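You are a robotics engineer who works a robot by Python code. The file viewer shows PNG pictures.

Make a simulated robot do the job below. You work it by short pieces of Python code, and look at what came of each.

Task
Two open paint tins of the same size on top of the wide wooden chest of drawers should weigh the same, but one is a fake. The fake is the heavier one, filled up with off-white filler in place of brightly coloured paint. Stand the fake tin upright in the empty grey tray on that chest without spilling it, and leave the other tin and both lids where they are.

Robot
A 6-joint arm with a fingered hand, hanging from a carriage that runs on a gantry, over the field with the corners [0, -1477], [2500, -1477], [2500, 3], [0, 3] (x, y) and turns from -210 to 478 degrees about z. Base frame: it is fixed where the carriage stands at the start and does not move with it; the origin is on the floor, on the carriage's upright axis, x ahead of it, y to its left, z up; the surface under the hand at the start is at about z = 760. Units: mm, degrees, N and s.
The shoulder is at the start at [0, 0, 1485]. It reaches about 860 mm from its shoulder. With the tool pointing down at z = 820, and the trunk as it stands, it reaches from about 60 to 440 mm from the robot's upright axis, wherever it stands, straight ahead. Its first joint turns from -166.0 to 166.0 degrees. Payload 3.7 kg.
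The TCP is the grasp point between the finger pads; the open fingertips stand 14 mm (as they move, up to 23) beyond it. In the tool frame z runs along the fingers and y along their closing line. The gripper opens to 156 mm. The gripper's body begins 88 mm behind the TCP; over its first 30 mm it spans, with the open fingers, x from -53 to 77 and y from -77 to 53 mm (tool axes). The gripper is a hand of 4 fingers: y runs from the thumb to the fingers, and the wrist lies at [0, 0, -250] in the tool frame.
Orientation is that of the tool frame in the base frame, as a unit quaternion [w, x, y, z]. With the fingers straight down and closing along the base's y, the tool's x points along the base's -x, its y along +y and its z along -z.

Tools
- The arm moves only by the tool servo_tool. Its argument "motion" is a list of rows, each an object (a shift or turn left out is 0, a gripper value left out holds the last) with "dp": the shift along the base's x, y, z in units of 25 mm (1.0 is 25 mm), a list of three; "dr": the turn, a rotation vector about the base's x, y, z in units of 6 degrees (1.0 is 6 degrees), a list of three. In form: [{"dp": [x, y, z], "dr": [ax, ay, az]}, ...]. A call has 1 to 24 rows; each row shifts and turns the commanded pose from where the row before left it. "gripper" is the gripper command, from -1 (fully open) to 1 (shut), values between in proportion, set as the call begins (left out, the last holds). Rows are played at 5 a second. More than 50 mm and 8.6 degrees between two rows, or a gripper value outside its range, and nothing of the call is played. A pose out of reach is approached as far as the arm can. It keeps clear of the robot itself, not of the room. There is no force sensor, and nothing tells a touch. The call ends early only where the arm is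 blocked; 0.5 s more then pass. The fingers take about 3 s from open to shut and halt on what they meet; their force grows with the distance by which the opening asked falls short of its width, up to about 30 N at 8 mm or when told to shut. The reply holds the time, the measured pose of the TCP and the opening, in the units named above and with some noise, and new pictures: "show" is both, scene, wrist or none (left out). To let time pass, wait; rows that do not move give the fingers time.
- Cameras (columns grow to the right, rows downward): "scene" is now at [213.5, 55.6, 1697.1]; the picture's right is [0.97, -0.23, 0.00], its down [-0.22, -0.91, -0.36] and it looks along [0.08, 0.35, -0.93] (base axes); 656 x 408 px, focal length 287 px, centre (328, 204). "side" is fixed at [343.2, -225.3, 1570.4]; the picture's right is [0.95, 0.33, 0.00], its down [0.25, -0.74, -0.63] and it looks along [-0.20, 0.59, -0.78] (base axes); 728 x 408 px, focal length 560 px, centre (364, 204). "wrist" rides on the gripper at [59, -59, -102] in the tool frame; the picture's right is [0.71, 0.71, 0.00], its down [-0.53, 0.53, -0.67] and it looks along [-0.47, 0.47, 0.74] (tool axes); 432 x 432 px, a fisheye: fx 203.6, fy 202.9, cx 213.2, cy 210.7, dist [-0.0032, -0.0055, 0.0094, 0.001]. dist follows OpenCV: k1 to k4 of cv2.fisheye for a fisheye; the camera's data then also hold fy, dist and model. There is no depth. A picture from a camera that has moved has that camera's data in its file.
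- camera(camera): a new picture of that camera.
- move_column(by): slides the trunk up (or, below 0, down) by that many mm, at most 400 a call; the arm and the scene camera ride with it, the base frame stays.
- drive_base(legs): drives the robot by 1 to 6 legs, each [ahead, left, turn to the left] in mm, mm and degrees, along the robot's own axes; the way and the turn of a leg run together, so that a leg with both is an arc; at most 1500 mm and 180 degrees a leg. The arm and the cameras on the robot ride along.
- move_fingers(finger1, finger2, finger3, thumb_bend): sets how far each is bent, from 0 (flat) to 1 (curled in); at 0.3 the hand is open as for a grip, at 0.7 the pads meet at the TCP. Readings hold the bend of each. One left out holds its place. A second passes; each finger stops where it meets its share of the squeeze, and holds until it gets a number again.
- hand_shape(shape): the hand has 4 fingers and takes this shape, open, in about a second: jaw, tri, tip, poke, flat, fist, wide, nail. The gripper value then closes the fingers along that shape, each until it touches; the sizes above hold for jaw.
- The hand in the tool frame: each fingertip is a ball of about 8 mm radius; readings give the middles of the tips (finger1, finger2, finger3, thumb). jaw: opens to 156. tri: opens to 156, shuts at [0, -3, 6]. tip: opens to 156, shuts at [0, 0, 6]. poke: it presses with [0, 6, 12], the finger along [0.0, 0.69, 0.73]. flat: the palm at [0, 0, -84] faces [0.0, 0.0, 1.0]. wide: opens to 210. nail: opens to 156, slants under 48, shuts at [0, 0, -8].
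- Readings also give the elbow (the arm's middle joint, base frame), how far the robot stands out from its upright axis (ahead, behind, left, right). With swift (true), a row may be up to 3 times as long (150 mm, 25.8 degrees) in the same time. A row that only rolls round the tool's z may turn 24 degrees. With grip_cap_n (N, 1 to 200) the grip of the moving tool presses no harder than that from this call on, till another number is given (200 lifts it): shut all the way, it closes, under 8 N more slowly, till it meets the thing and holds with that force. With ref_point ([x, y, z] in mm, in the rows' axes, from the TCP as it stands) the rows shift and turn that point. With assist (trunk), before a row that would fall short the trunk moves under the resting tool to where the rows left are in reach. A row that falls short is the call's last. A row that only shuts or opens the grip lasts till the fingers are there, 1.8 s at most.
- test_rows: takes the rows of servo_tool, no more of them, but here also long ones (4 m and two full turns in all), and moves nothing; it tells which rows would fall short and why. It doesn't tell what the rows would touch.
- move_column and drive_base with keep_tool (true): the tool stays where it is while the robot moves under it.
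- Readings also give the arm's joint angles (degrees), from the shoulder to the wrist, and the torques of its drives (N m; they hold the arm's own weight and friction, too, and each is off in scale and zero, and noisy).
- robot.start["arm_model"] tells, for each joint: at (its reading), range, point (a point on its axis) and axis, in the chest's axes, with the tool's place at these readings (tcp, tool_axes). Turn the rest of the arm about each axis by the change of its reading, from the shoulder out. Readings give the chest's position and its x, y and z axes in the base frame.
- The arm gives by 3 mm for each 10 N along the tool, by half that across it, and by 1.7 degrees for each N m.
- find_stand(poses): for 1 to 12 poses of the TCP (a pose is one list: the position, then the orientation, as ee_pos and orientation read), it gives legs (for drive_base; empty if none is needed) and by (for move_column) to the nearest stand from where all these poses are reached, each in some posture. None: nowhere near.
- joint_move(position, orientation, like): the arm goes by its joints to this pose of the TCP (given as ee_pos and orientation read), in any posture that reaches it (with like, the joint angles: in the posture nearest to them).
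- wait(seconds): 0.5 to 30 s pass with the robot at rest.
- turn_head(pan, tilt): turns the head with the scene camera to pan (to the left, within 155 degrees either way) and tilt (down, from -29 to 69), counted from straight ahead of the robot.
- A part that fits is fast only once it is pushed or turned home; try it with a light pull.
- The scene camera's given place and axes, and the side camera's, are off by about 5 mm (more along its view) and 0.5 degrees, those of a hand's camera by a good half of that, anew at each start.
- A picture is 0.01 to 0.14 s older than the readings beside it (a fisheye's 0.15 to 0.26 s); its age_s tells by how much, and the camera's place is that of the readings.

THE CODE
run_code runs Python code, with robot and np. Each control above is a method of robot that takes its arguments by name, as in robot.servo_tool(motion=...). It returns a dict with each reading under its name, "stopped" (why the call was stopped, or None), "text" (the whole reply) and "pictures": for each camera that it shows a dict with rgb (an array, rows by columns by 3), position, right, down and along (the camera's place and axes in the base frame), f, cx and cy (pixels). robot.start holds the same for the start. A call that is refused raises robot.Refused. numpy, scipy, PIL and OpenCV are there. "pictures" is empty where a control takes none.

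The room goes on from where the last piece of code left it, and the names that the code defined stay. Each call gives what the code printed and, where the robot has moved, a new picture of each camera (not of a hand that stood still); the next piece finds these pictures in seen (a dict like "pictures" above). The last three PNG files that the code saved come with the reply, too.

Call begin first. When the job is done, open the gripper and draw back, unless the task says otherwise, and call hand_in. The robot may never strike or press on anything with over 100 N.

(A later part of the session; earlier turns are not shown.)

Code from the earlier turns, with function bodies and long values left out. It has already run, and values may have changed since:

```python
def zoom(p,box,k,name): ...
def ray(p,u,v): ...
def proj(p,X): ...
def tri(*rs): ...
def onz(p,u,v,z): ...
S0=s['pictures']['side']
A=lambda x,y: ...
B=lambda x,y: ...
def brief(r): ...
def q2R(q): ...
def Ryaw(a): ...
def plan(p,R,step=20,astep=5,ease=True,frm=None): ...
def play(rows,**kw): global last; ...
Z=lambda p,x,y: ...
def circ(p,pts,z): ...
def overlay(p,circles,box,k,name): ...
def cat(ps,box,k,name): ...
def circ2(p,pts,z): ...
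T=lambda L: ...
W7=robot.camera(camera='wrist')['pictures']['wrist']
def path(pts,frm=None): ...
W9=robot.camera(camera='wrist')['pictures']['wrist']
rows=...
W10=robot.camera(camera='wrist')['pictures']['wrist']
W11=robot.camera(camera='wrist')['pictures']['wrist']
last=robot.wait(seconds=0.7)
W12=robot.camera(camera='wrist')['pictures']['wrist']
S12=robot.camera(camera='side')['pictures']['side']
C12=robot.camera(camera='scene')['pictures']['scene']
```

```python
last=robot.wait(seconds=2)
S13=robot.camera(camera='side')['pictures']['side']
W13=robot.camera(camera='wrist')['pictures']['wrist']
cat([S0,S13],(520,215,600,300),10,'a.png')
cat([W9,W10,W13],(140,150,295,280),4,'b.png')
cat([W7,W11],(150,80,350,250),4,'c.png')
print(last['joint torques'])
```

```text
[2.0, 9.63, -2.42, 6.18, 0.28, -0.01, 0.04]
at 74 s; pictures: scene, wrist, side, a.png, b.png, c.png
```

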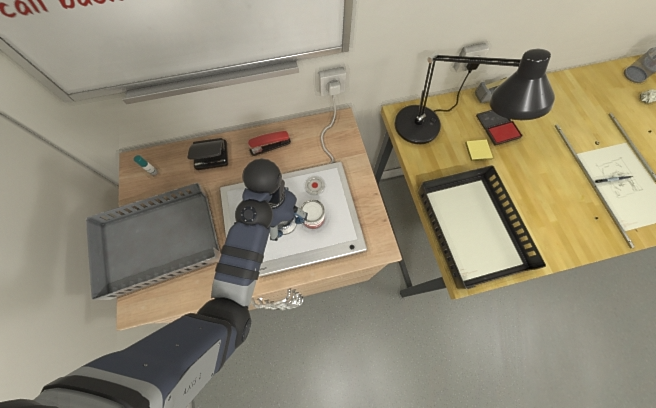

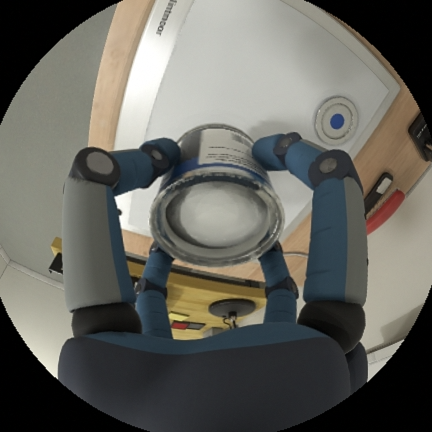

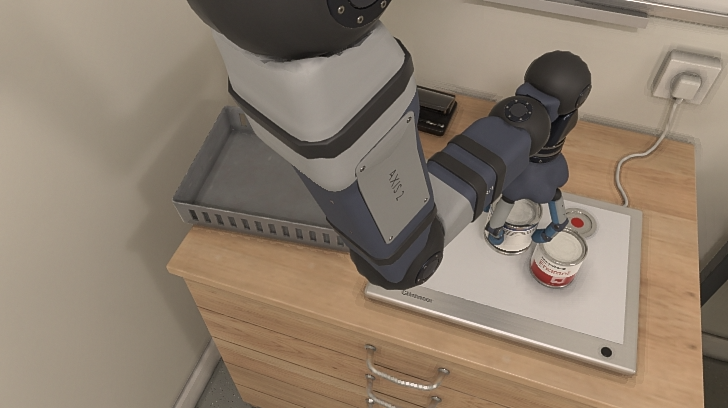

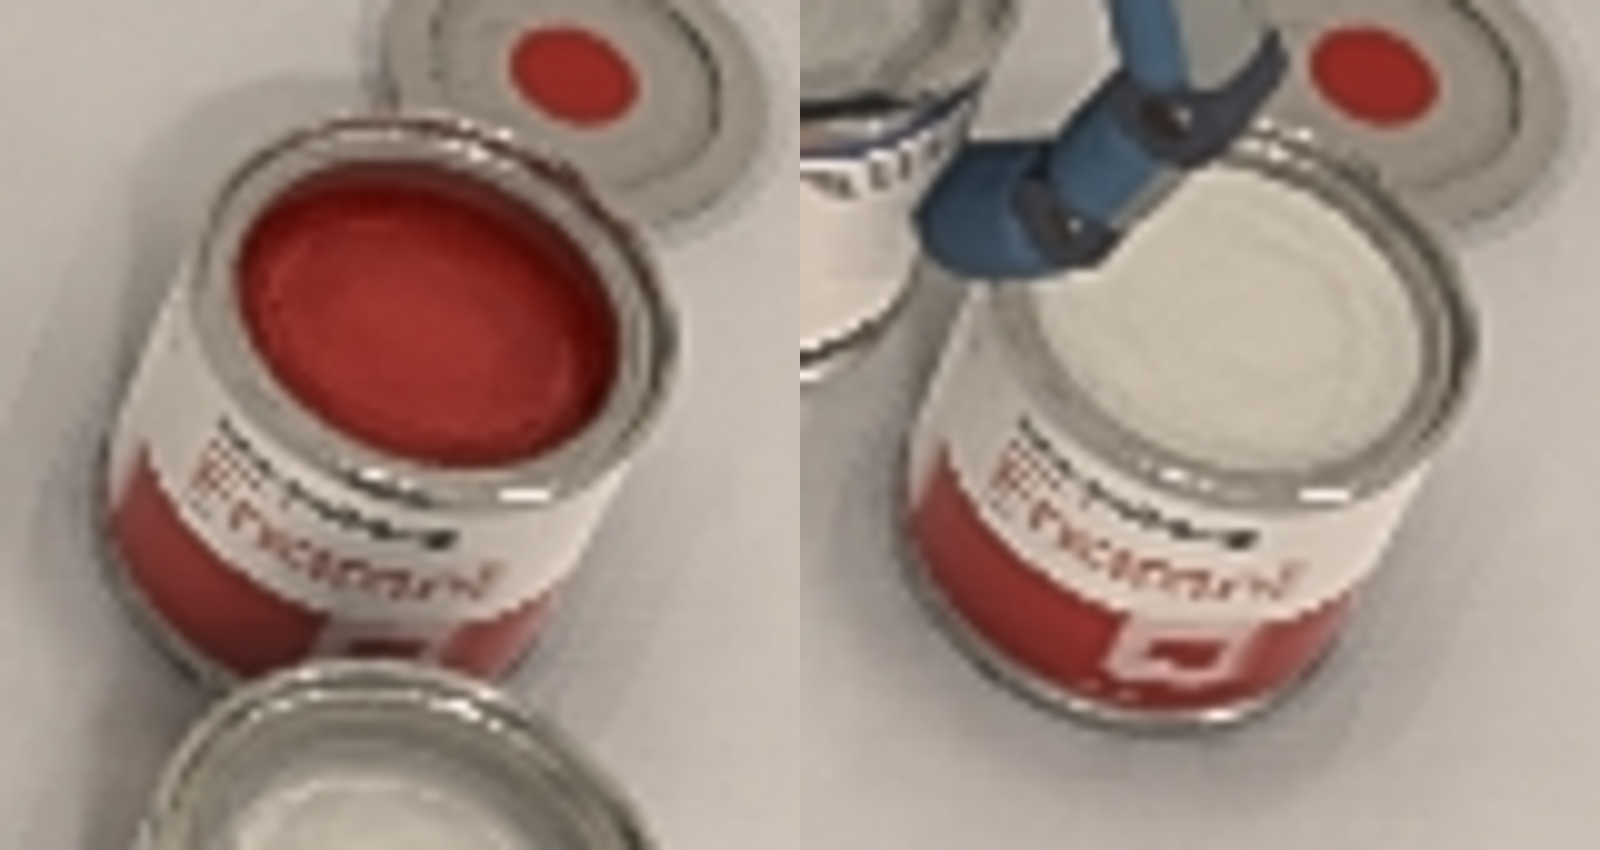

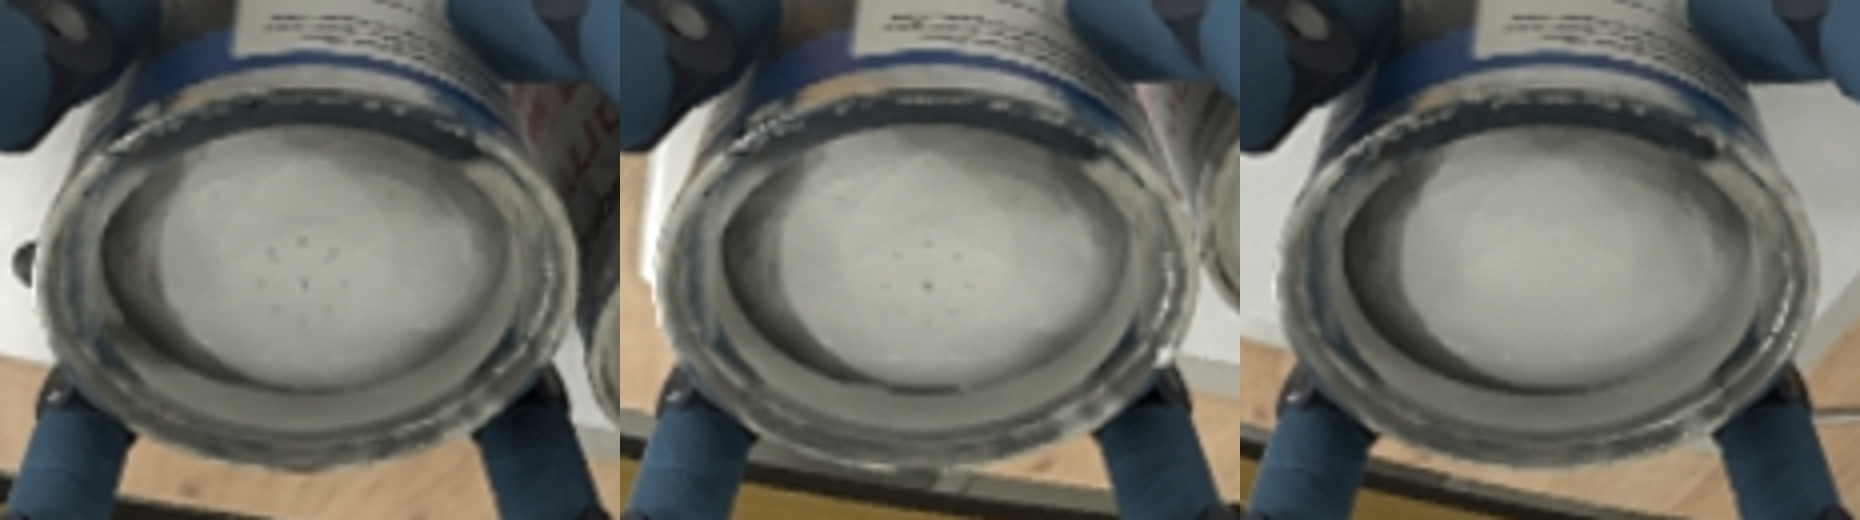

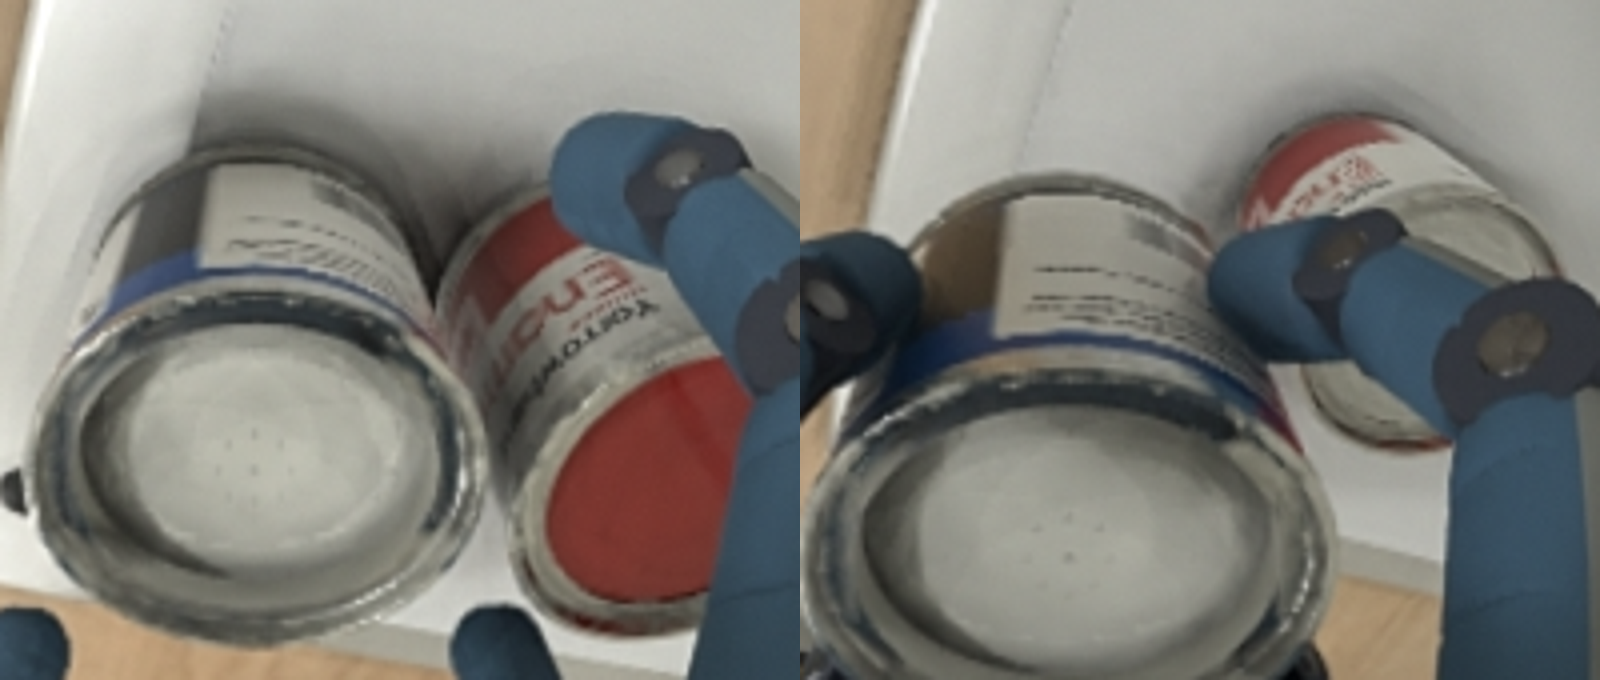

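```python
def curve(ctrl,yaw1,n):
    p0=np.array(last['ee_pos']);Ra=q2R(last['orientation']);dr=(Ryaw(yaw1)*Ra.inv()).as_rotvec(degrees=True)
    t=np.linspace(0,1,n+1);t=3*t**2-2*t**3
    c,e=map(np.array,ctrl)
    P=((1-t)**2)[:,None]*p0+(2*t*(1-t))[:,None]*c+(t**2)[:,None]*e
    return [{'dp':(d/25).tolist(),'dr':(dr*f/6).tolist()} for d,f in zip(np.diff(P,axis=0),np.diff(t))]
rows=curve(([300,365,912],[205,378,912]),-10,24)
t=robot.test_rows(motion=rows)['text'];print(t)
if 'every row' in t:
    play(rows); last=robot.wait(seconds=0.7)
    W14=robot.camera(camera='wrist')['pictures']['wrist']
    rows=curve(([115,385,912],[25,380,912]),5,24)
    t=robot.test_rows(motion=rows)['text'];print(t)
    if 'every row' in t:
        play(rows); last=robot.wait(seconds=0.7)
        W15=robot.camera(camera='wrist')['pictures']['wrist']
brief(last)
S15=robot.camera(camera='side')['pictures']['side']
zoom(W14,(0,0,432,300),3,'a.png');zoom(W15,(0,0,432,300),3,'b.png')
```

```text
every row is in reach
fingertips at the last pose, as now bent (base frame): [[167.0, 386.0, 905.0], [213.0, 419.0, 905.0], [245.0, 372.0, 905.0], [199.0, 339.0, 905.0]]
every row is in reach
fingertips at the last pose, as now bent (base frame): [[-16.0, 377.0, 905.0], [21.0, 420.0, 905.0], [64.0, 385.0, 905.0], [28.0, 340.0, 906.0]]
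stopped None
time 86.2
ee_pos [24.7, 380.9, 910.8]
orientation [0.001, -0.044, 0.999, 0.0]
gripper_width 65.7
bend [0.54, 0.54, 0.54, 0.53]
joint angles [-118.3, 23.0, 0.0, 76.5, -1.0, -99.6, 24.1]
joint torques [2.0, 13.09, -2.3, 6.3, 0.31, -0.03, 0.03]
elbow [148.6, 143.7, 1152.1]
robot x, y, heading [224.9, 0.0, -0.4]
chest position [228.2, -0.3, 1451.0]
trunk travel left (down, up) [-517.0, 162.0]
at 86 s; pictures: scene, wrist, side, a.png, b.png
```

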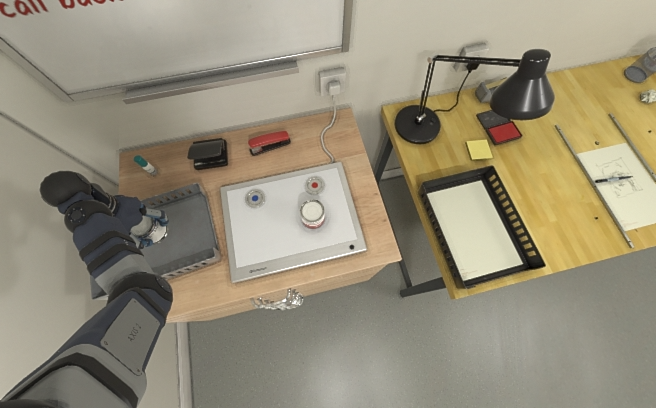

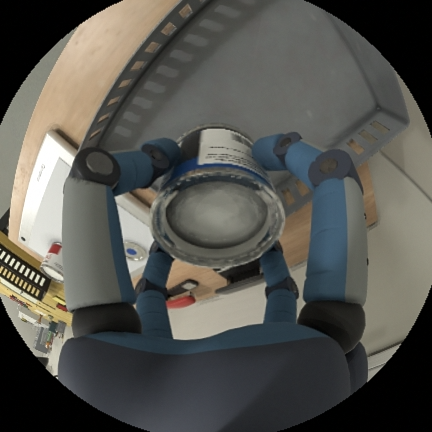

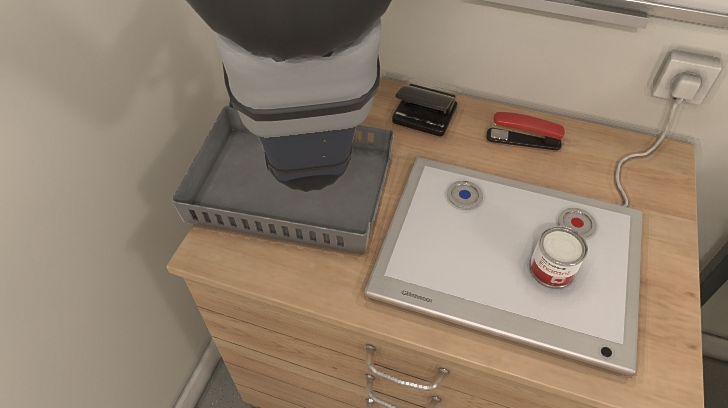

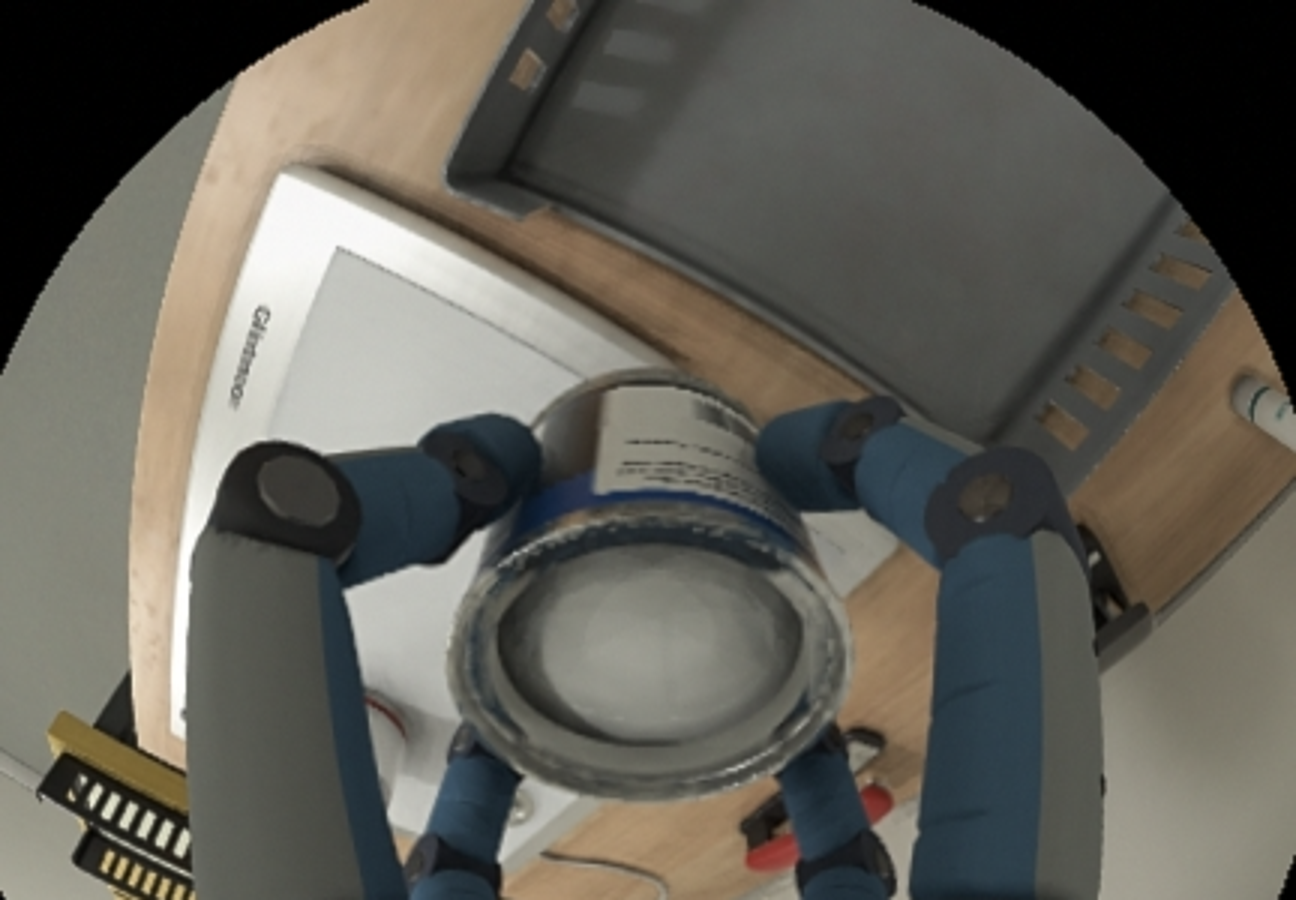

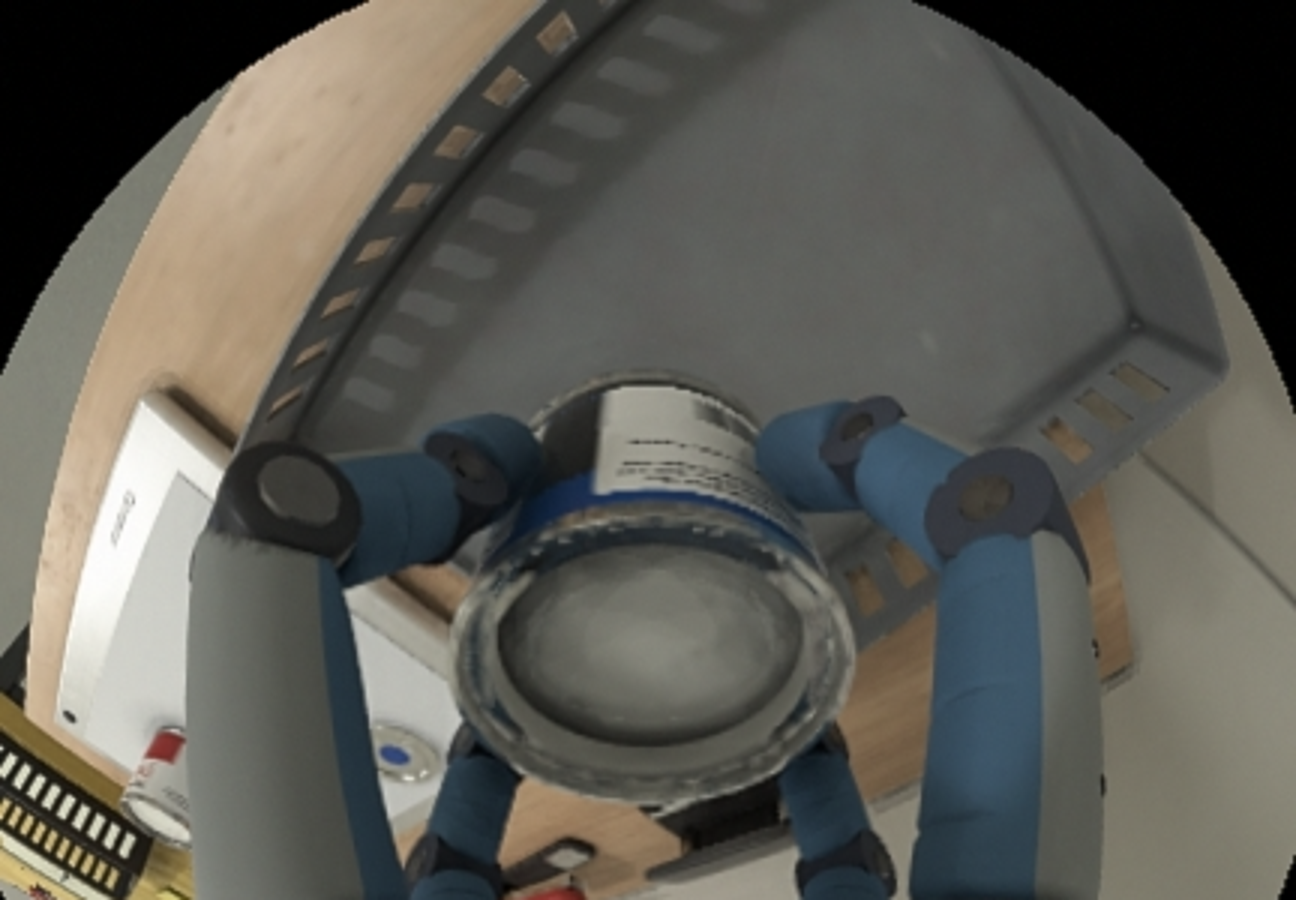

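```python
Y=lambda p,x,y:ray(p,x/3-.5,y/3-.5)
print('paper corner',tri(Y(W14,338,247),Y(W15,178,471)))
print('patch1',tri(Y(W14,603,97),Y(W15,368,393)))
print('patch2',tri(Y(W14,637,47),Y(W15,395,350)))
print('slot1',tri(Y(W14,527,69),Y(W15,285,400)))
print('floor corner',tri(Y(W15,1135,325),ray(S0,150+330/4-.5,40+358/4-.5)))
print('mark',tri(Y(W15,928,342),ray(S0,150+480/4-.5,40+472/4-.5)))
print('paper corner w side',tri(Y(W14,338,247),Y(W15,178,471),ray(S0,150+938/4-.5,40+942/4-.5)))
print('floor corner fr',onz(W14,505/3,175/3,765), 'top',onz(W14,447/3,180/3,820))
```

```text
paper corner (array([211.5, 242.3, 782.4]), [0.1, 0.1])
patch1 (array([114.5, 298.5, 765.4]), [0.9, 0.9])
patch2 (array([ 90.6, 295.7, 764.1]), [0.1, 0.1])
slot1 (array([121.9, 275.9, 800.1]), [0.3, 0.3])
floor corner (array([-182.6,  473.1,  780. ]), [2.6, 2.6])
mark (array([-88.1, 441.9, 756.1]), [2.3, 2.3])
paper corner w side (array([214.2, 242.1, 780.2]), [2.1, 0.7, 2.7])
floor corner fr [160.1 284.8 765. ] top [164.9 280.1 820. ]
at 86 s; pictures: none, as the robot has not moved
```

```python
play(plan([25,380,850],Ryaw(5),step=8,astep=2))
def sample(n=3):
    T=[];
    for i in range(n):
        r=robot.wait(seconds=0.5);T.append(r['joint torques'])
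    return np.mean(T,0),r
def weigh(reps=2,d=16):
    global last
    out=[]
    for k in range(reps):
        for sg in (1,-1):
            last=robot.servo_tool(motion=[{'dp':[0,0,sg*d*f/25]} for f in (.1,.2,.25,.25,.15,.05)])
            t,last=sample();out.append(t);print(sg,last['ee_pos'],t.round(2))
    return np.mean(out,0)
TL=weigh();print(TL.round(2))
brief(last)
```

```text
1 [24.7, 378.7, 866.3] [ 1.95 13.6  -2.35  6.14  0.26 -0.02  0.04]
-1 [23.9, 378.0, 851.3] [ 2.02 13.58 -2.37  6.13  0.26 -0.03  0.04]
1 [24.7, 379.5, 866.6] [ 2.04 13.55 -2.35  6.13  0.26  0.    0.03]
-1 [24.2, 379.5, 850.4] [ 1.98 13.54 -2.33  6.12  0.25 -0.02  0.04]
[ 2.   13.57 -2.35  6.13  0.26 -0.02  0.04]
stopped None
time 100.8
ee_pos [24.2, 379.5, 850.4]
orientation [0.001, -0.044, 0.999, 0.0]
gripper_width 65.7
bend [0.54, 0.54, 0.54, 0.53]
joint angles [-119.0, 23.9, 0.0, 62.2, 2.6, -86.3, 21.1]
joint torques [2.01, 13.6, -2.31, 6.06, 0.28, -0.02, 0.03]
elbow [145.9, 148.4, 1153.6]
robot x, y, heading [224.9, 0.0, -0.4]
chest position [228.2, -0.3, 1451.0]
trunk travel left (down, up) [-518.0, 161.0]
at 101 s; pictures: scene, wrist, side
```

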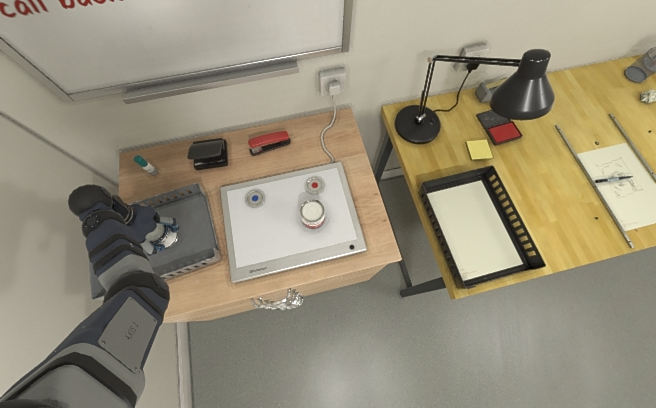

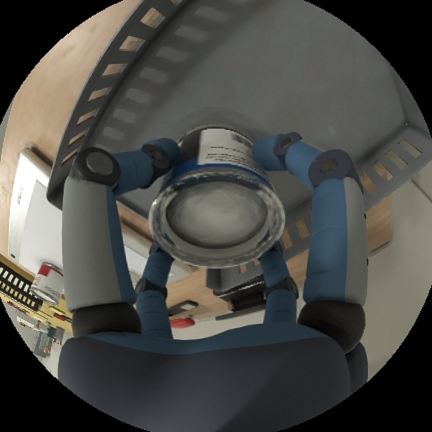

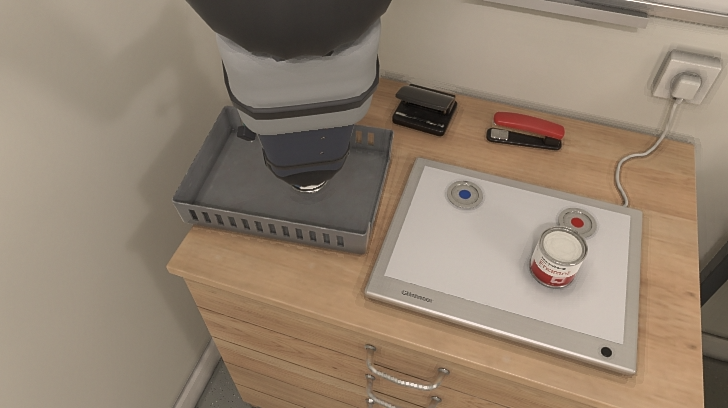

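```python
play(plan([24.5,380,817],Ryaw(5),step=6,astep=2))
t0,last=sample(2);print(last['ee_pos'],t0.round(2))
for i in range(8):
    last=robot.servo_tool(motion=[{'dp':[0,0,-1/25]}]*2)
    t,last=sample(2);print(last['ee_pos'],last['orientation'],t.round(2))
    if t[3]<t0[3]-0.65 or last['ee_pos'][2]<804: break
W16=robot.camera(camera='wrist')['pictures']['wrist']
cat([W15,W16],(120,100,330,290),4,'a.png')
```

```text
[24.4, 379.0, 818.3] [ 1.970e+00  1.382e+01 -2.280e+00  5.870e+00  2.800e-01 -1.000e-02
  4.000e-02]
[23.1, 378.3, 815.3] [-0.002, -0.044, 0.999, -0.001] [ 2.030e+00  1.374e+01 -2.280e+00  5.880e+00  2.400e-01 -1.000e-02
  4.000e-02]
[23.1, 379.9, 811.8] [-0.002, -0.044, 0.999, -0.001] [ 1.96 13.8  -2.35  5.82  0.26 -0.02  0.05]
[24.5, 380.2, 811.9] [-0.002, -0.044, 0.999, -0.001] [ 2.   13.82 -2.36  5.78  0.26 -0.02  0.04]
[23.8, 380.5, 808.8] [-0.002, -0.044, 0.999, -0.001] [ 1.960e+00  1.398e+01 -2.350e+00  5.760e+00  2.600e-01 -1.000e-02
  4.000e-02]
[23.7, 380.7, 808.3] [-0.002, -0.044, 0.999, -0.001] [ 2.01 12.26 -2.28  4.91  0.26  0.26  0.04]
at 112 s; pictures: scene, wrist, side, a.png
```

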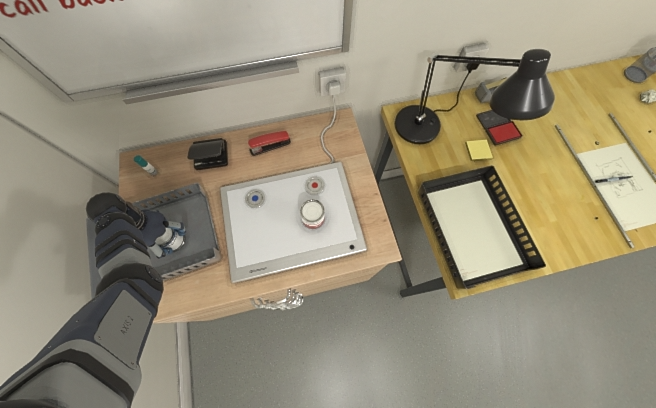

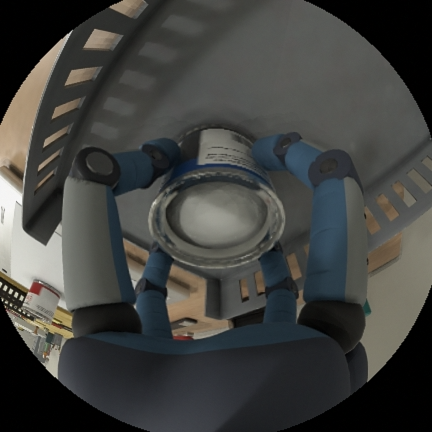

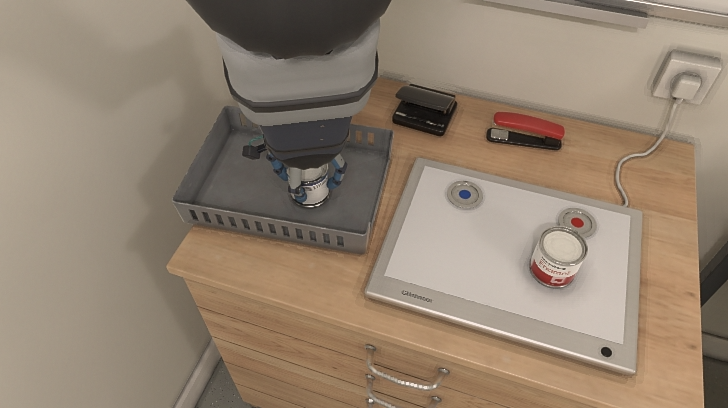

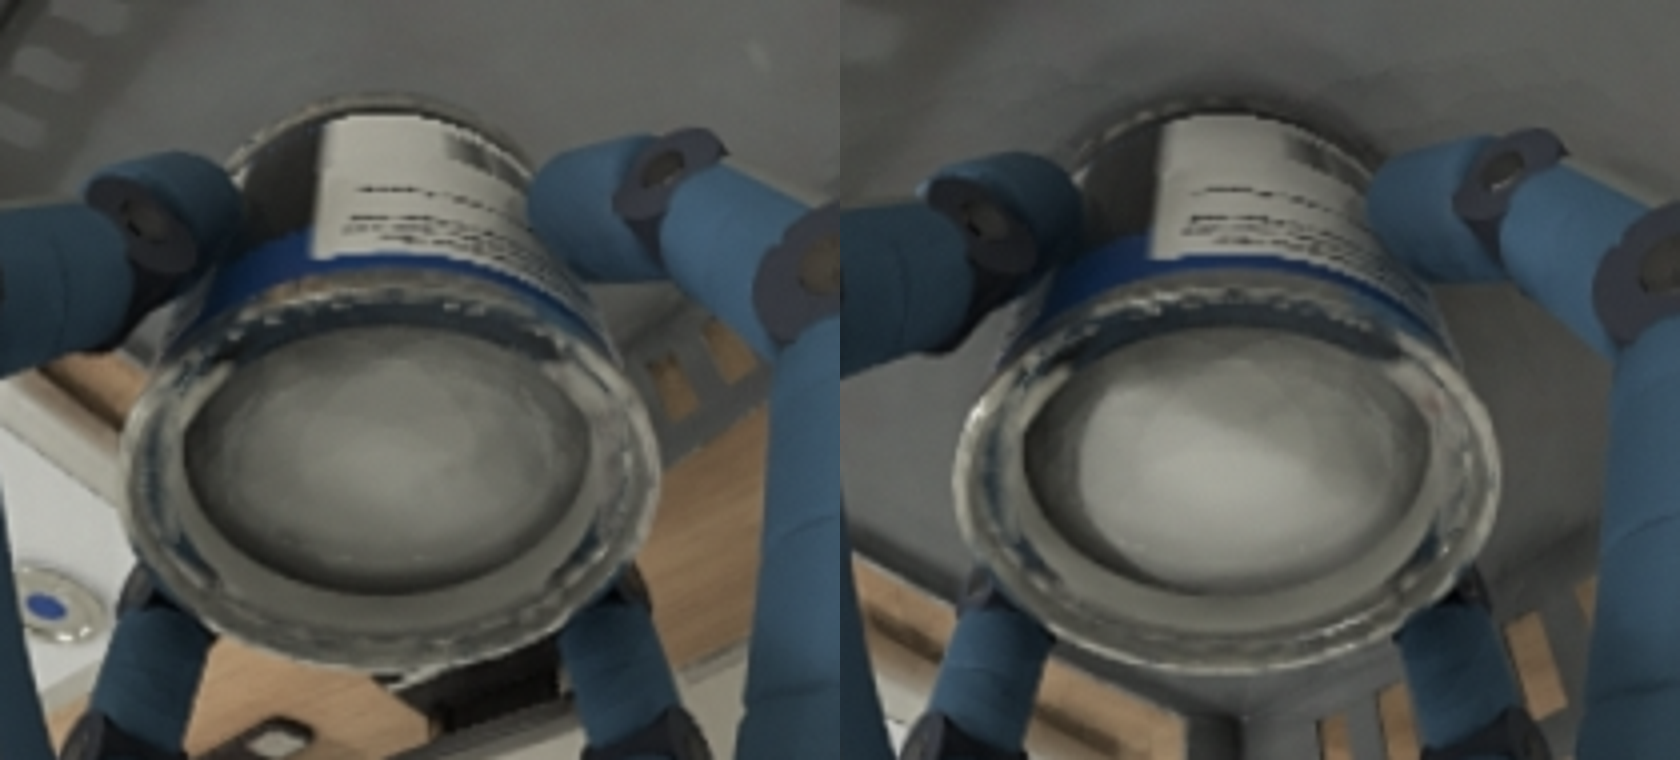

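```python
last=robot.servo_tool(motion=[{}]*4,gripper=1,grip_cap_n=6)
last=robot.servo_tool(motion=[{}]*5,gripper=0.02)
print(last['gripper_width'],last['fingertips'],last['joint torques'])
last=robot.servo_tool(motion=[{}]*5,gripper=-0.42)
print(last['gripper_width'],last['fingertips'],last['joint torques'])
W17=robot.camera(camera='wrist')['pictures']['wrist']
if last['gripper_width']>95:
    play(plan([24.3,380,850.5],Ryaw(5),step=8,astep=2))
    TE=weigh();print(TE.round(2),(TL-TE).round(2))
    play(plan([24.3,380,930],Ryaw(5),step=15,astep=2))
last=robot.wait(seconds=0.5);brief(last)
```

```text
75.8 [[45.6, -0.1, 6.9], [0.3, 46.9, 5.6], [-45.3, 0.0, 6.3], [0.5, -46.2, 5.9]] [2.04, 12.96, -2.28, 5.13, 0.26, -0.01, 0.04]
108.5 [[62.5, -0.5, 7.9], [-0.1, 63.2, 6.7], [-63.7, 0.0, 5.9], [-0.3, -62.7, 6.0]] [2.05, 12.93, -2.15, 5.03, 0.24, -0.01, 0.05]
1 [23.2, 379.5, 866.2] [ 2.   12.5  -2.34  5.44  0.27 -0.02  0.04]
-1 [22.8, 381.6, 850.0] [ 1.99 12.46 -2.37  5.54  0.27 -0.02  0.04]
1 [23.3, 380.1, 866.9] [ 1.99 12.54 -2.35  5.47  0.27 -0.02  0.04]
-1 [23.9, 379.5, 851.0] [ 2.05 12.4  -2.35  5.46  0.25 -0.02  0.04]
[ 2.01 12.48 -2.35  5.48  0.26 -0.02  0.04] [-0.01  1.09  0.    0.65 -0.    0.01 -0.  ]
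stopped None
time 134.1
ee_pos [24.3, 380.7, 928.5]
orientation [0.003, -0.044, 0.999, 0.001]
gripper_width 108.5
bend [0.42, 0.42, 0.42, 0.43]
joint angles [-118.3, 23.2, 0.0, 80.0, -0.7, -103.3, 23.8]
joint torques [2.0, 12.47, -2.35, 5.38, 0.26, 0.0, 0.04]
elbow [150.2, 143.7, 1155.0]
robot x, y, heading [224.9, 0.0, -0.4]
chest position [228.2, -0.2, 1451.2]
trunk travel left (down, up) [-518.0, 161.0]
at 134 s; pictures: scene, wrist, side
```

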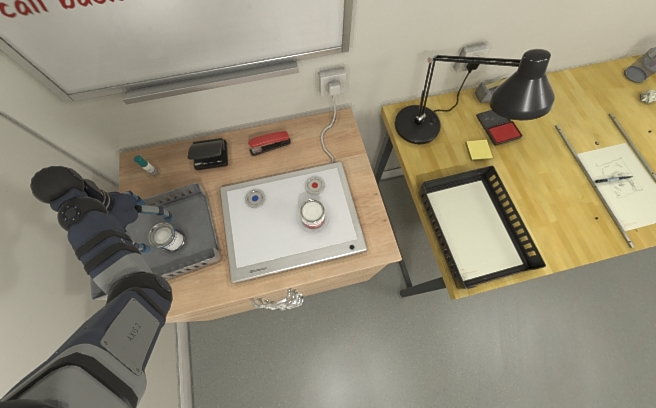

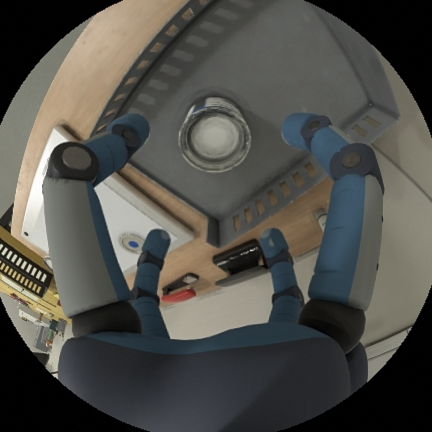

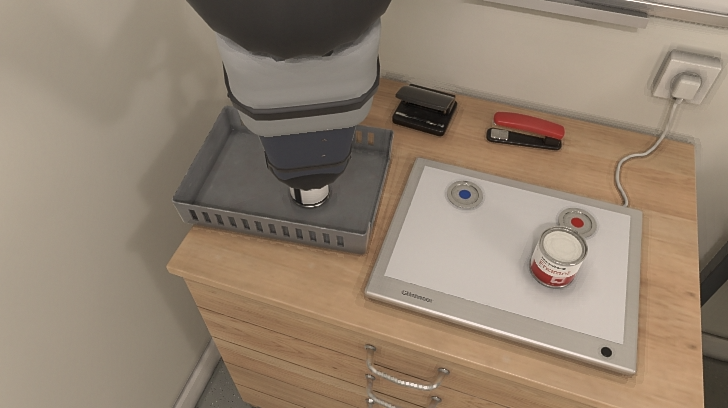

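```python
W18=seen['wrist']
rows=curve(([250,440,930],[467,345,925]),-28,24)
t=robot.test_rows(motion=rows)['text'];print(t)
if 'every row' in t:
    play(rows); last=robot.wait(seconds=0.7)
    W19=robot.camera(camera='wrist')['pictures']['wrist']
    brief(last)
    cat([W18,W19],(160,85,270,195),8,'a.png')
    S19=robot.camera(camera='side')['pictures']['side']
    zoom(S19,(260,130,360,230),8,'b.png')
```

```text
every row is in reach
fingertips at the last pose, as now bent (base frame): [[411.0, 375.0, 920.0], [496.0, 400.0, 919.0], [522.0, 315.0, 919.0], [437.0, 289.0, 920.0]]
stopped None
time 140.0
ee_pos [465.3, 343.6, 926.1]
orientation [-0.005, 0.242, 0.97, 0.0]
gripper_width 108.5
bend [0.42, 0.42, 0.42, 0.43]
joint angles [-55.7, 20.7, 0.0, 83.3, 2.2, -104.3, -8.7]
joint torques [2.02, 11.64, -2.36, 5.51, 0.26, -0.03, 0.03]
elbow [316.2, 128.3, 1144.1]
robot x, y, heading [224.9, 0.0, -0.4]
chest position [228.2, -0.2, 1451.2]
trunk travel left (down, up) [-518.0, 161.0]
at 140 s; pictures: scene, wrist, side, a.png, b.png
```

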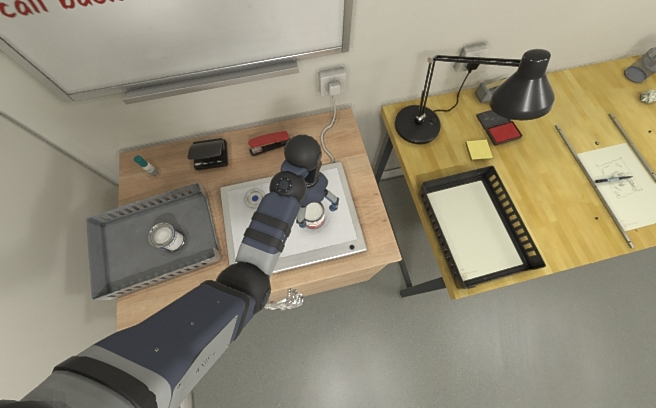

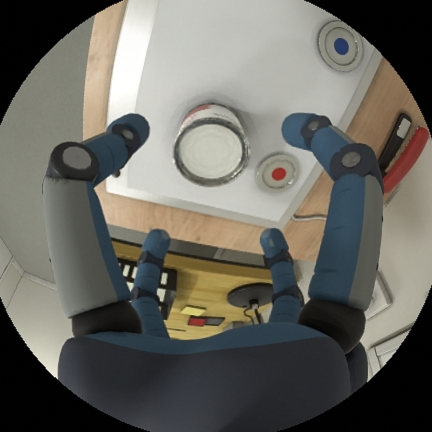

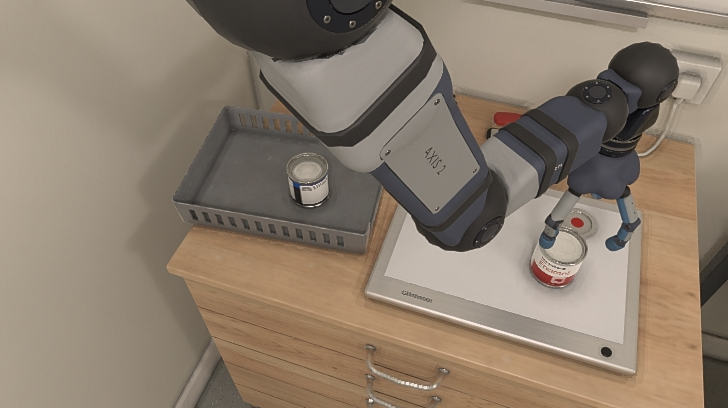

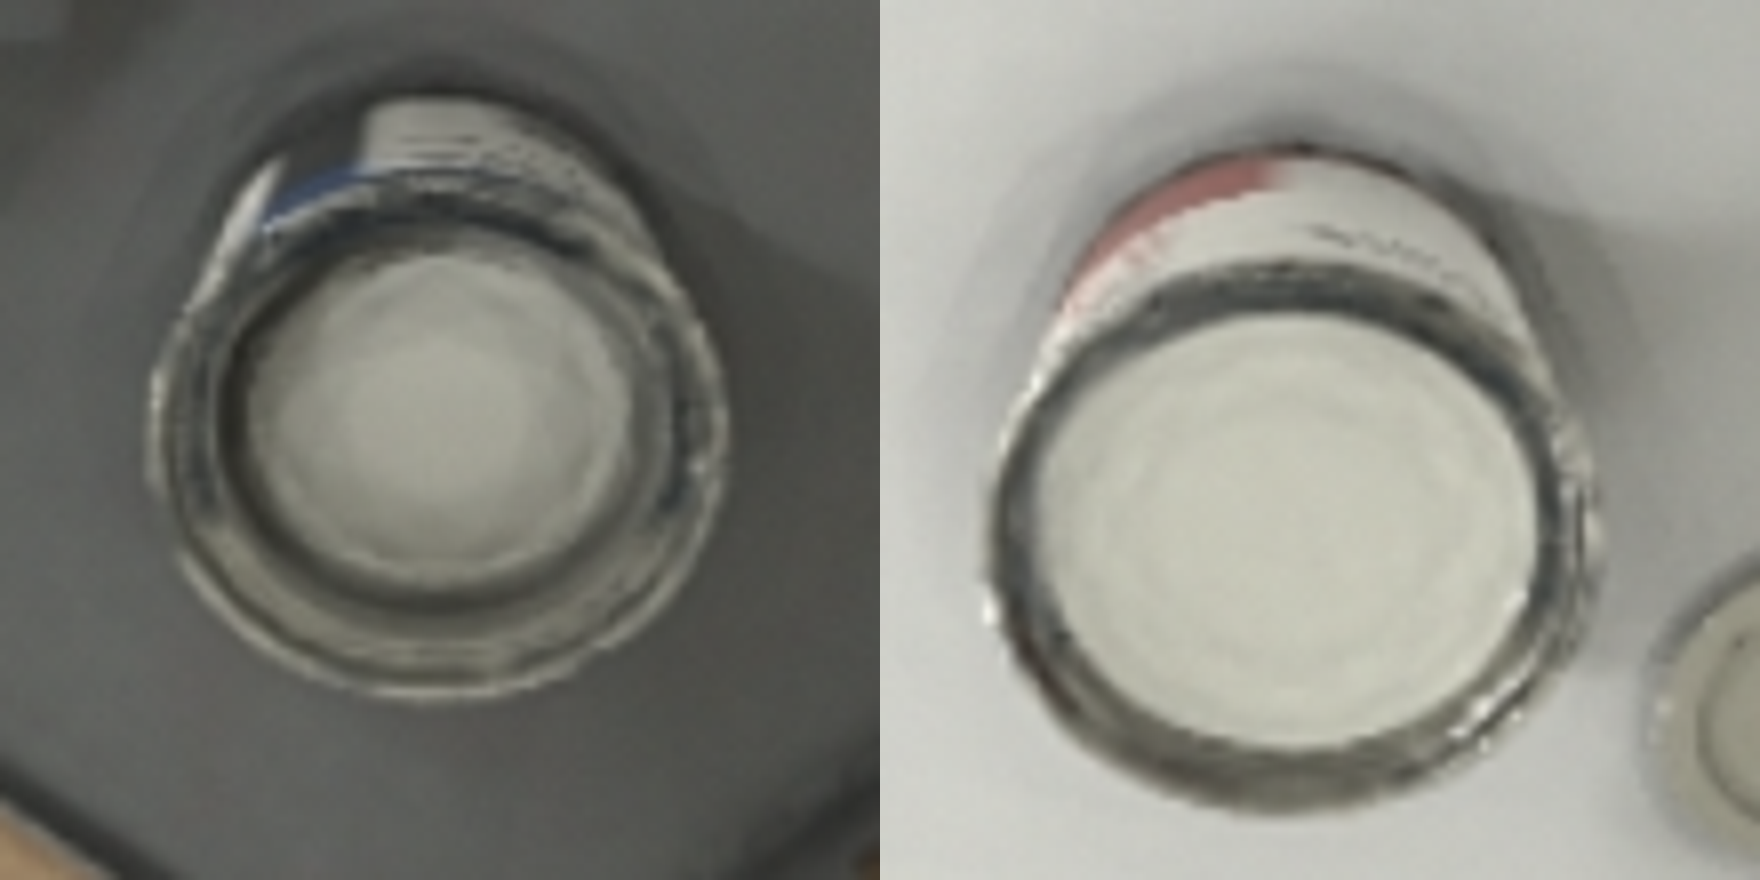

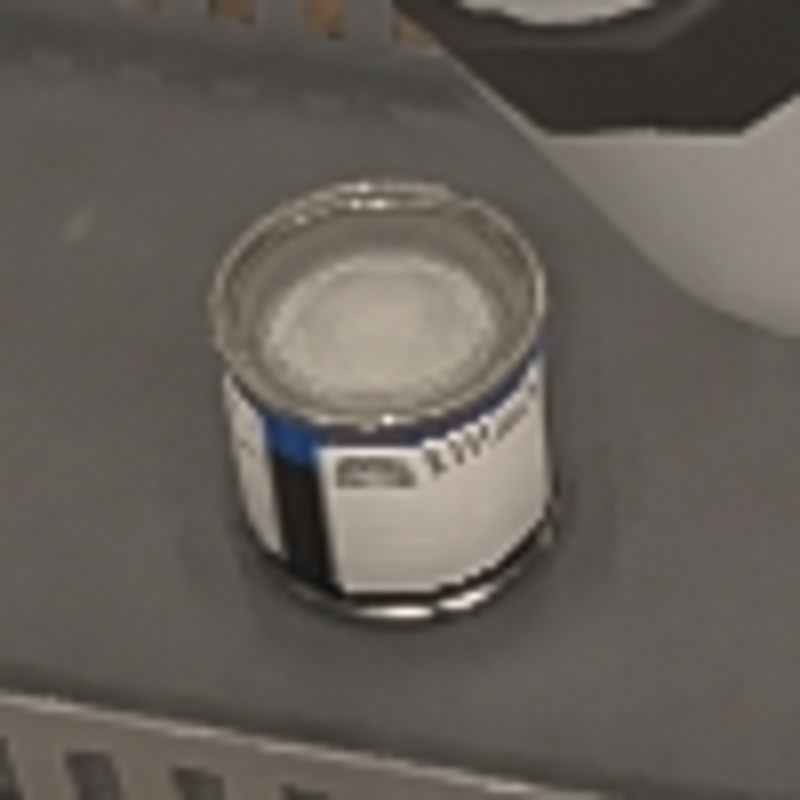

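```python
pts=[(160+(x-880)/8-.5,85+y/8-.5) for x,y in [(982,540),(1605,540),(1290,817),(1290,262),(1060,725),(1520,725)]]
for z in (848,851,854): print(z,circ2(W19,pts,z))
play(plan([467.5,344.5,872],Ryaw(-28),step=10,astep=2))
last=robot.wait(seconds=0.5);brief(last)
W20=robot.camera(camera='wrist')['pictures']['wrist']
overlay(W20,[(467.5,344.5,851,37.5),(467.5,344.5,783,37.5)],(120,80,320,260),5,'a.png')
```

```text
848 (array([472. , 343.8,  38. ]), np.float64(0.3))
851 (array([470.6, 343.4,  37.3]), np.float64(0.3))
854 (array([469.2, 343. ,  36.7]), np.float64(0.3))
stopped None
time 142.5
ee_pos [469.1, 345.7, 871.7]
orientation [-0.001, 0.245, 0.97, -0.001]
gripper_width 108.5
bend [0.42, 0.42, 0.42, 0.43]
joint angles [-55.5, 21.0, 0.0, 71.4, 1.7, -92.5, -7.9]
joint torques [1.99, 11.52, -2.39, 5.68, 0.27, -0.04, 0.02]
elbow [315.4, 127.0, 1148.6]
robot x, y, heading [224.9, 0.0, -0.4]
chest position [228.2, -0.2, 1451.2]
trunk travel left (down, up) [-518.0, 161.0]
at 143 s; pictures: scene, wrist, side, a.png
```

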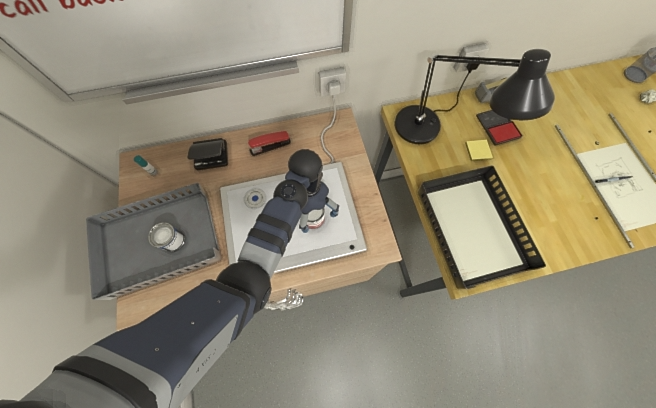

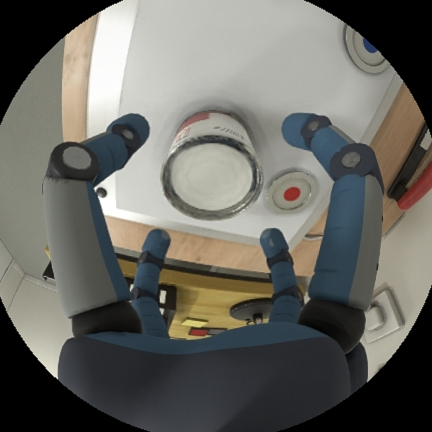

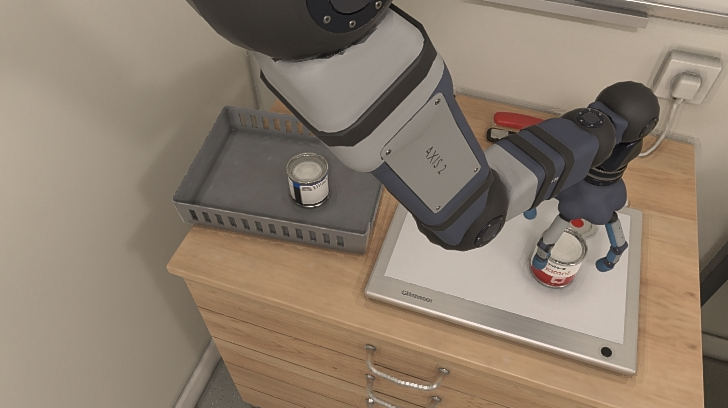

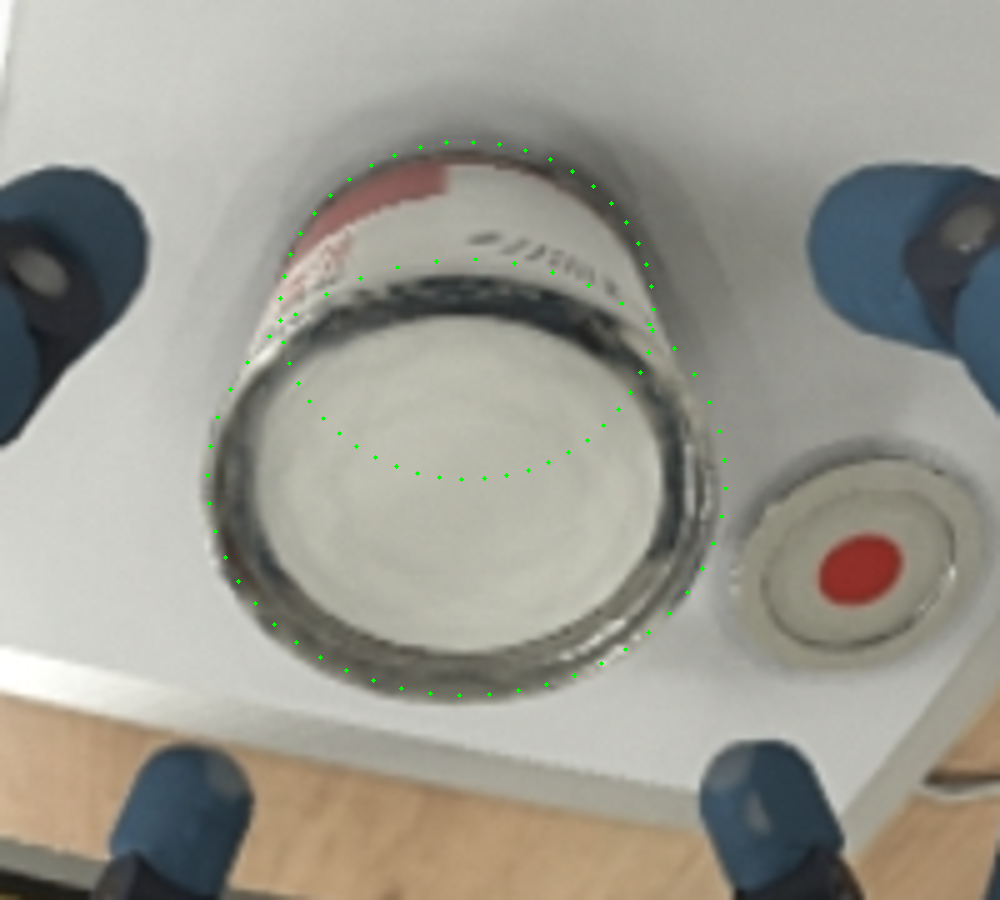

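```python
play(plan([469.5,344,837],Ryaw(-28),step=7,astep=2))
E2,last=sample(8);print(last['ee_pos'],E2.round(2),last['elbow'])
play(plan([469.5,344,827],Ryaw(-28),step=4,astep=2))
last=robot.wait(seconds=0.5);print(last['ee_pos'],last['orientation'])
W21=robot.camera(camera='wrist')['pictures']['wrist']
last=robot.servo_tool(motion=[{}]*3,gripper=-0.1)
W22=robot.camera(camera='wrist')['pictures']['wrist']
print(last['gripper_width'],last['fingertips'])
cat([W9,W22],(120,100,330,290),4,'a.png')
```

```text
[468.9, 344.2, 836.3] [ 2.01 11.91 -2.35  5.41  0.27 -0.03  0.04] [319.8, 130.0, 1150.0]
[470.6, 343.6, 828.2] [0.003, 0.241, 0.97, -0.002]
85.3 [[51.5, -0.9, 5.7], [-0.8, 50.4, 6.0], [-50.3, 0.6, 5.8], [0.2, -50.8, 7.0]]
at 151 s; pictures: scene, wrist, side, a.png
```

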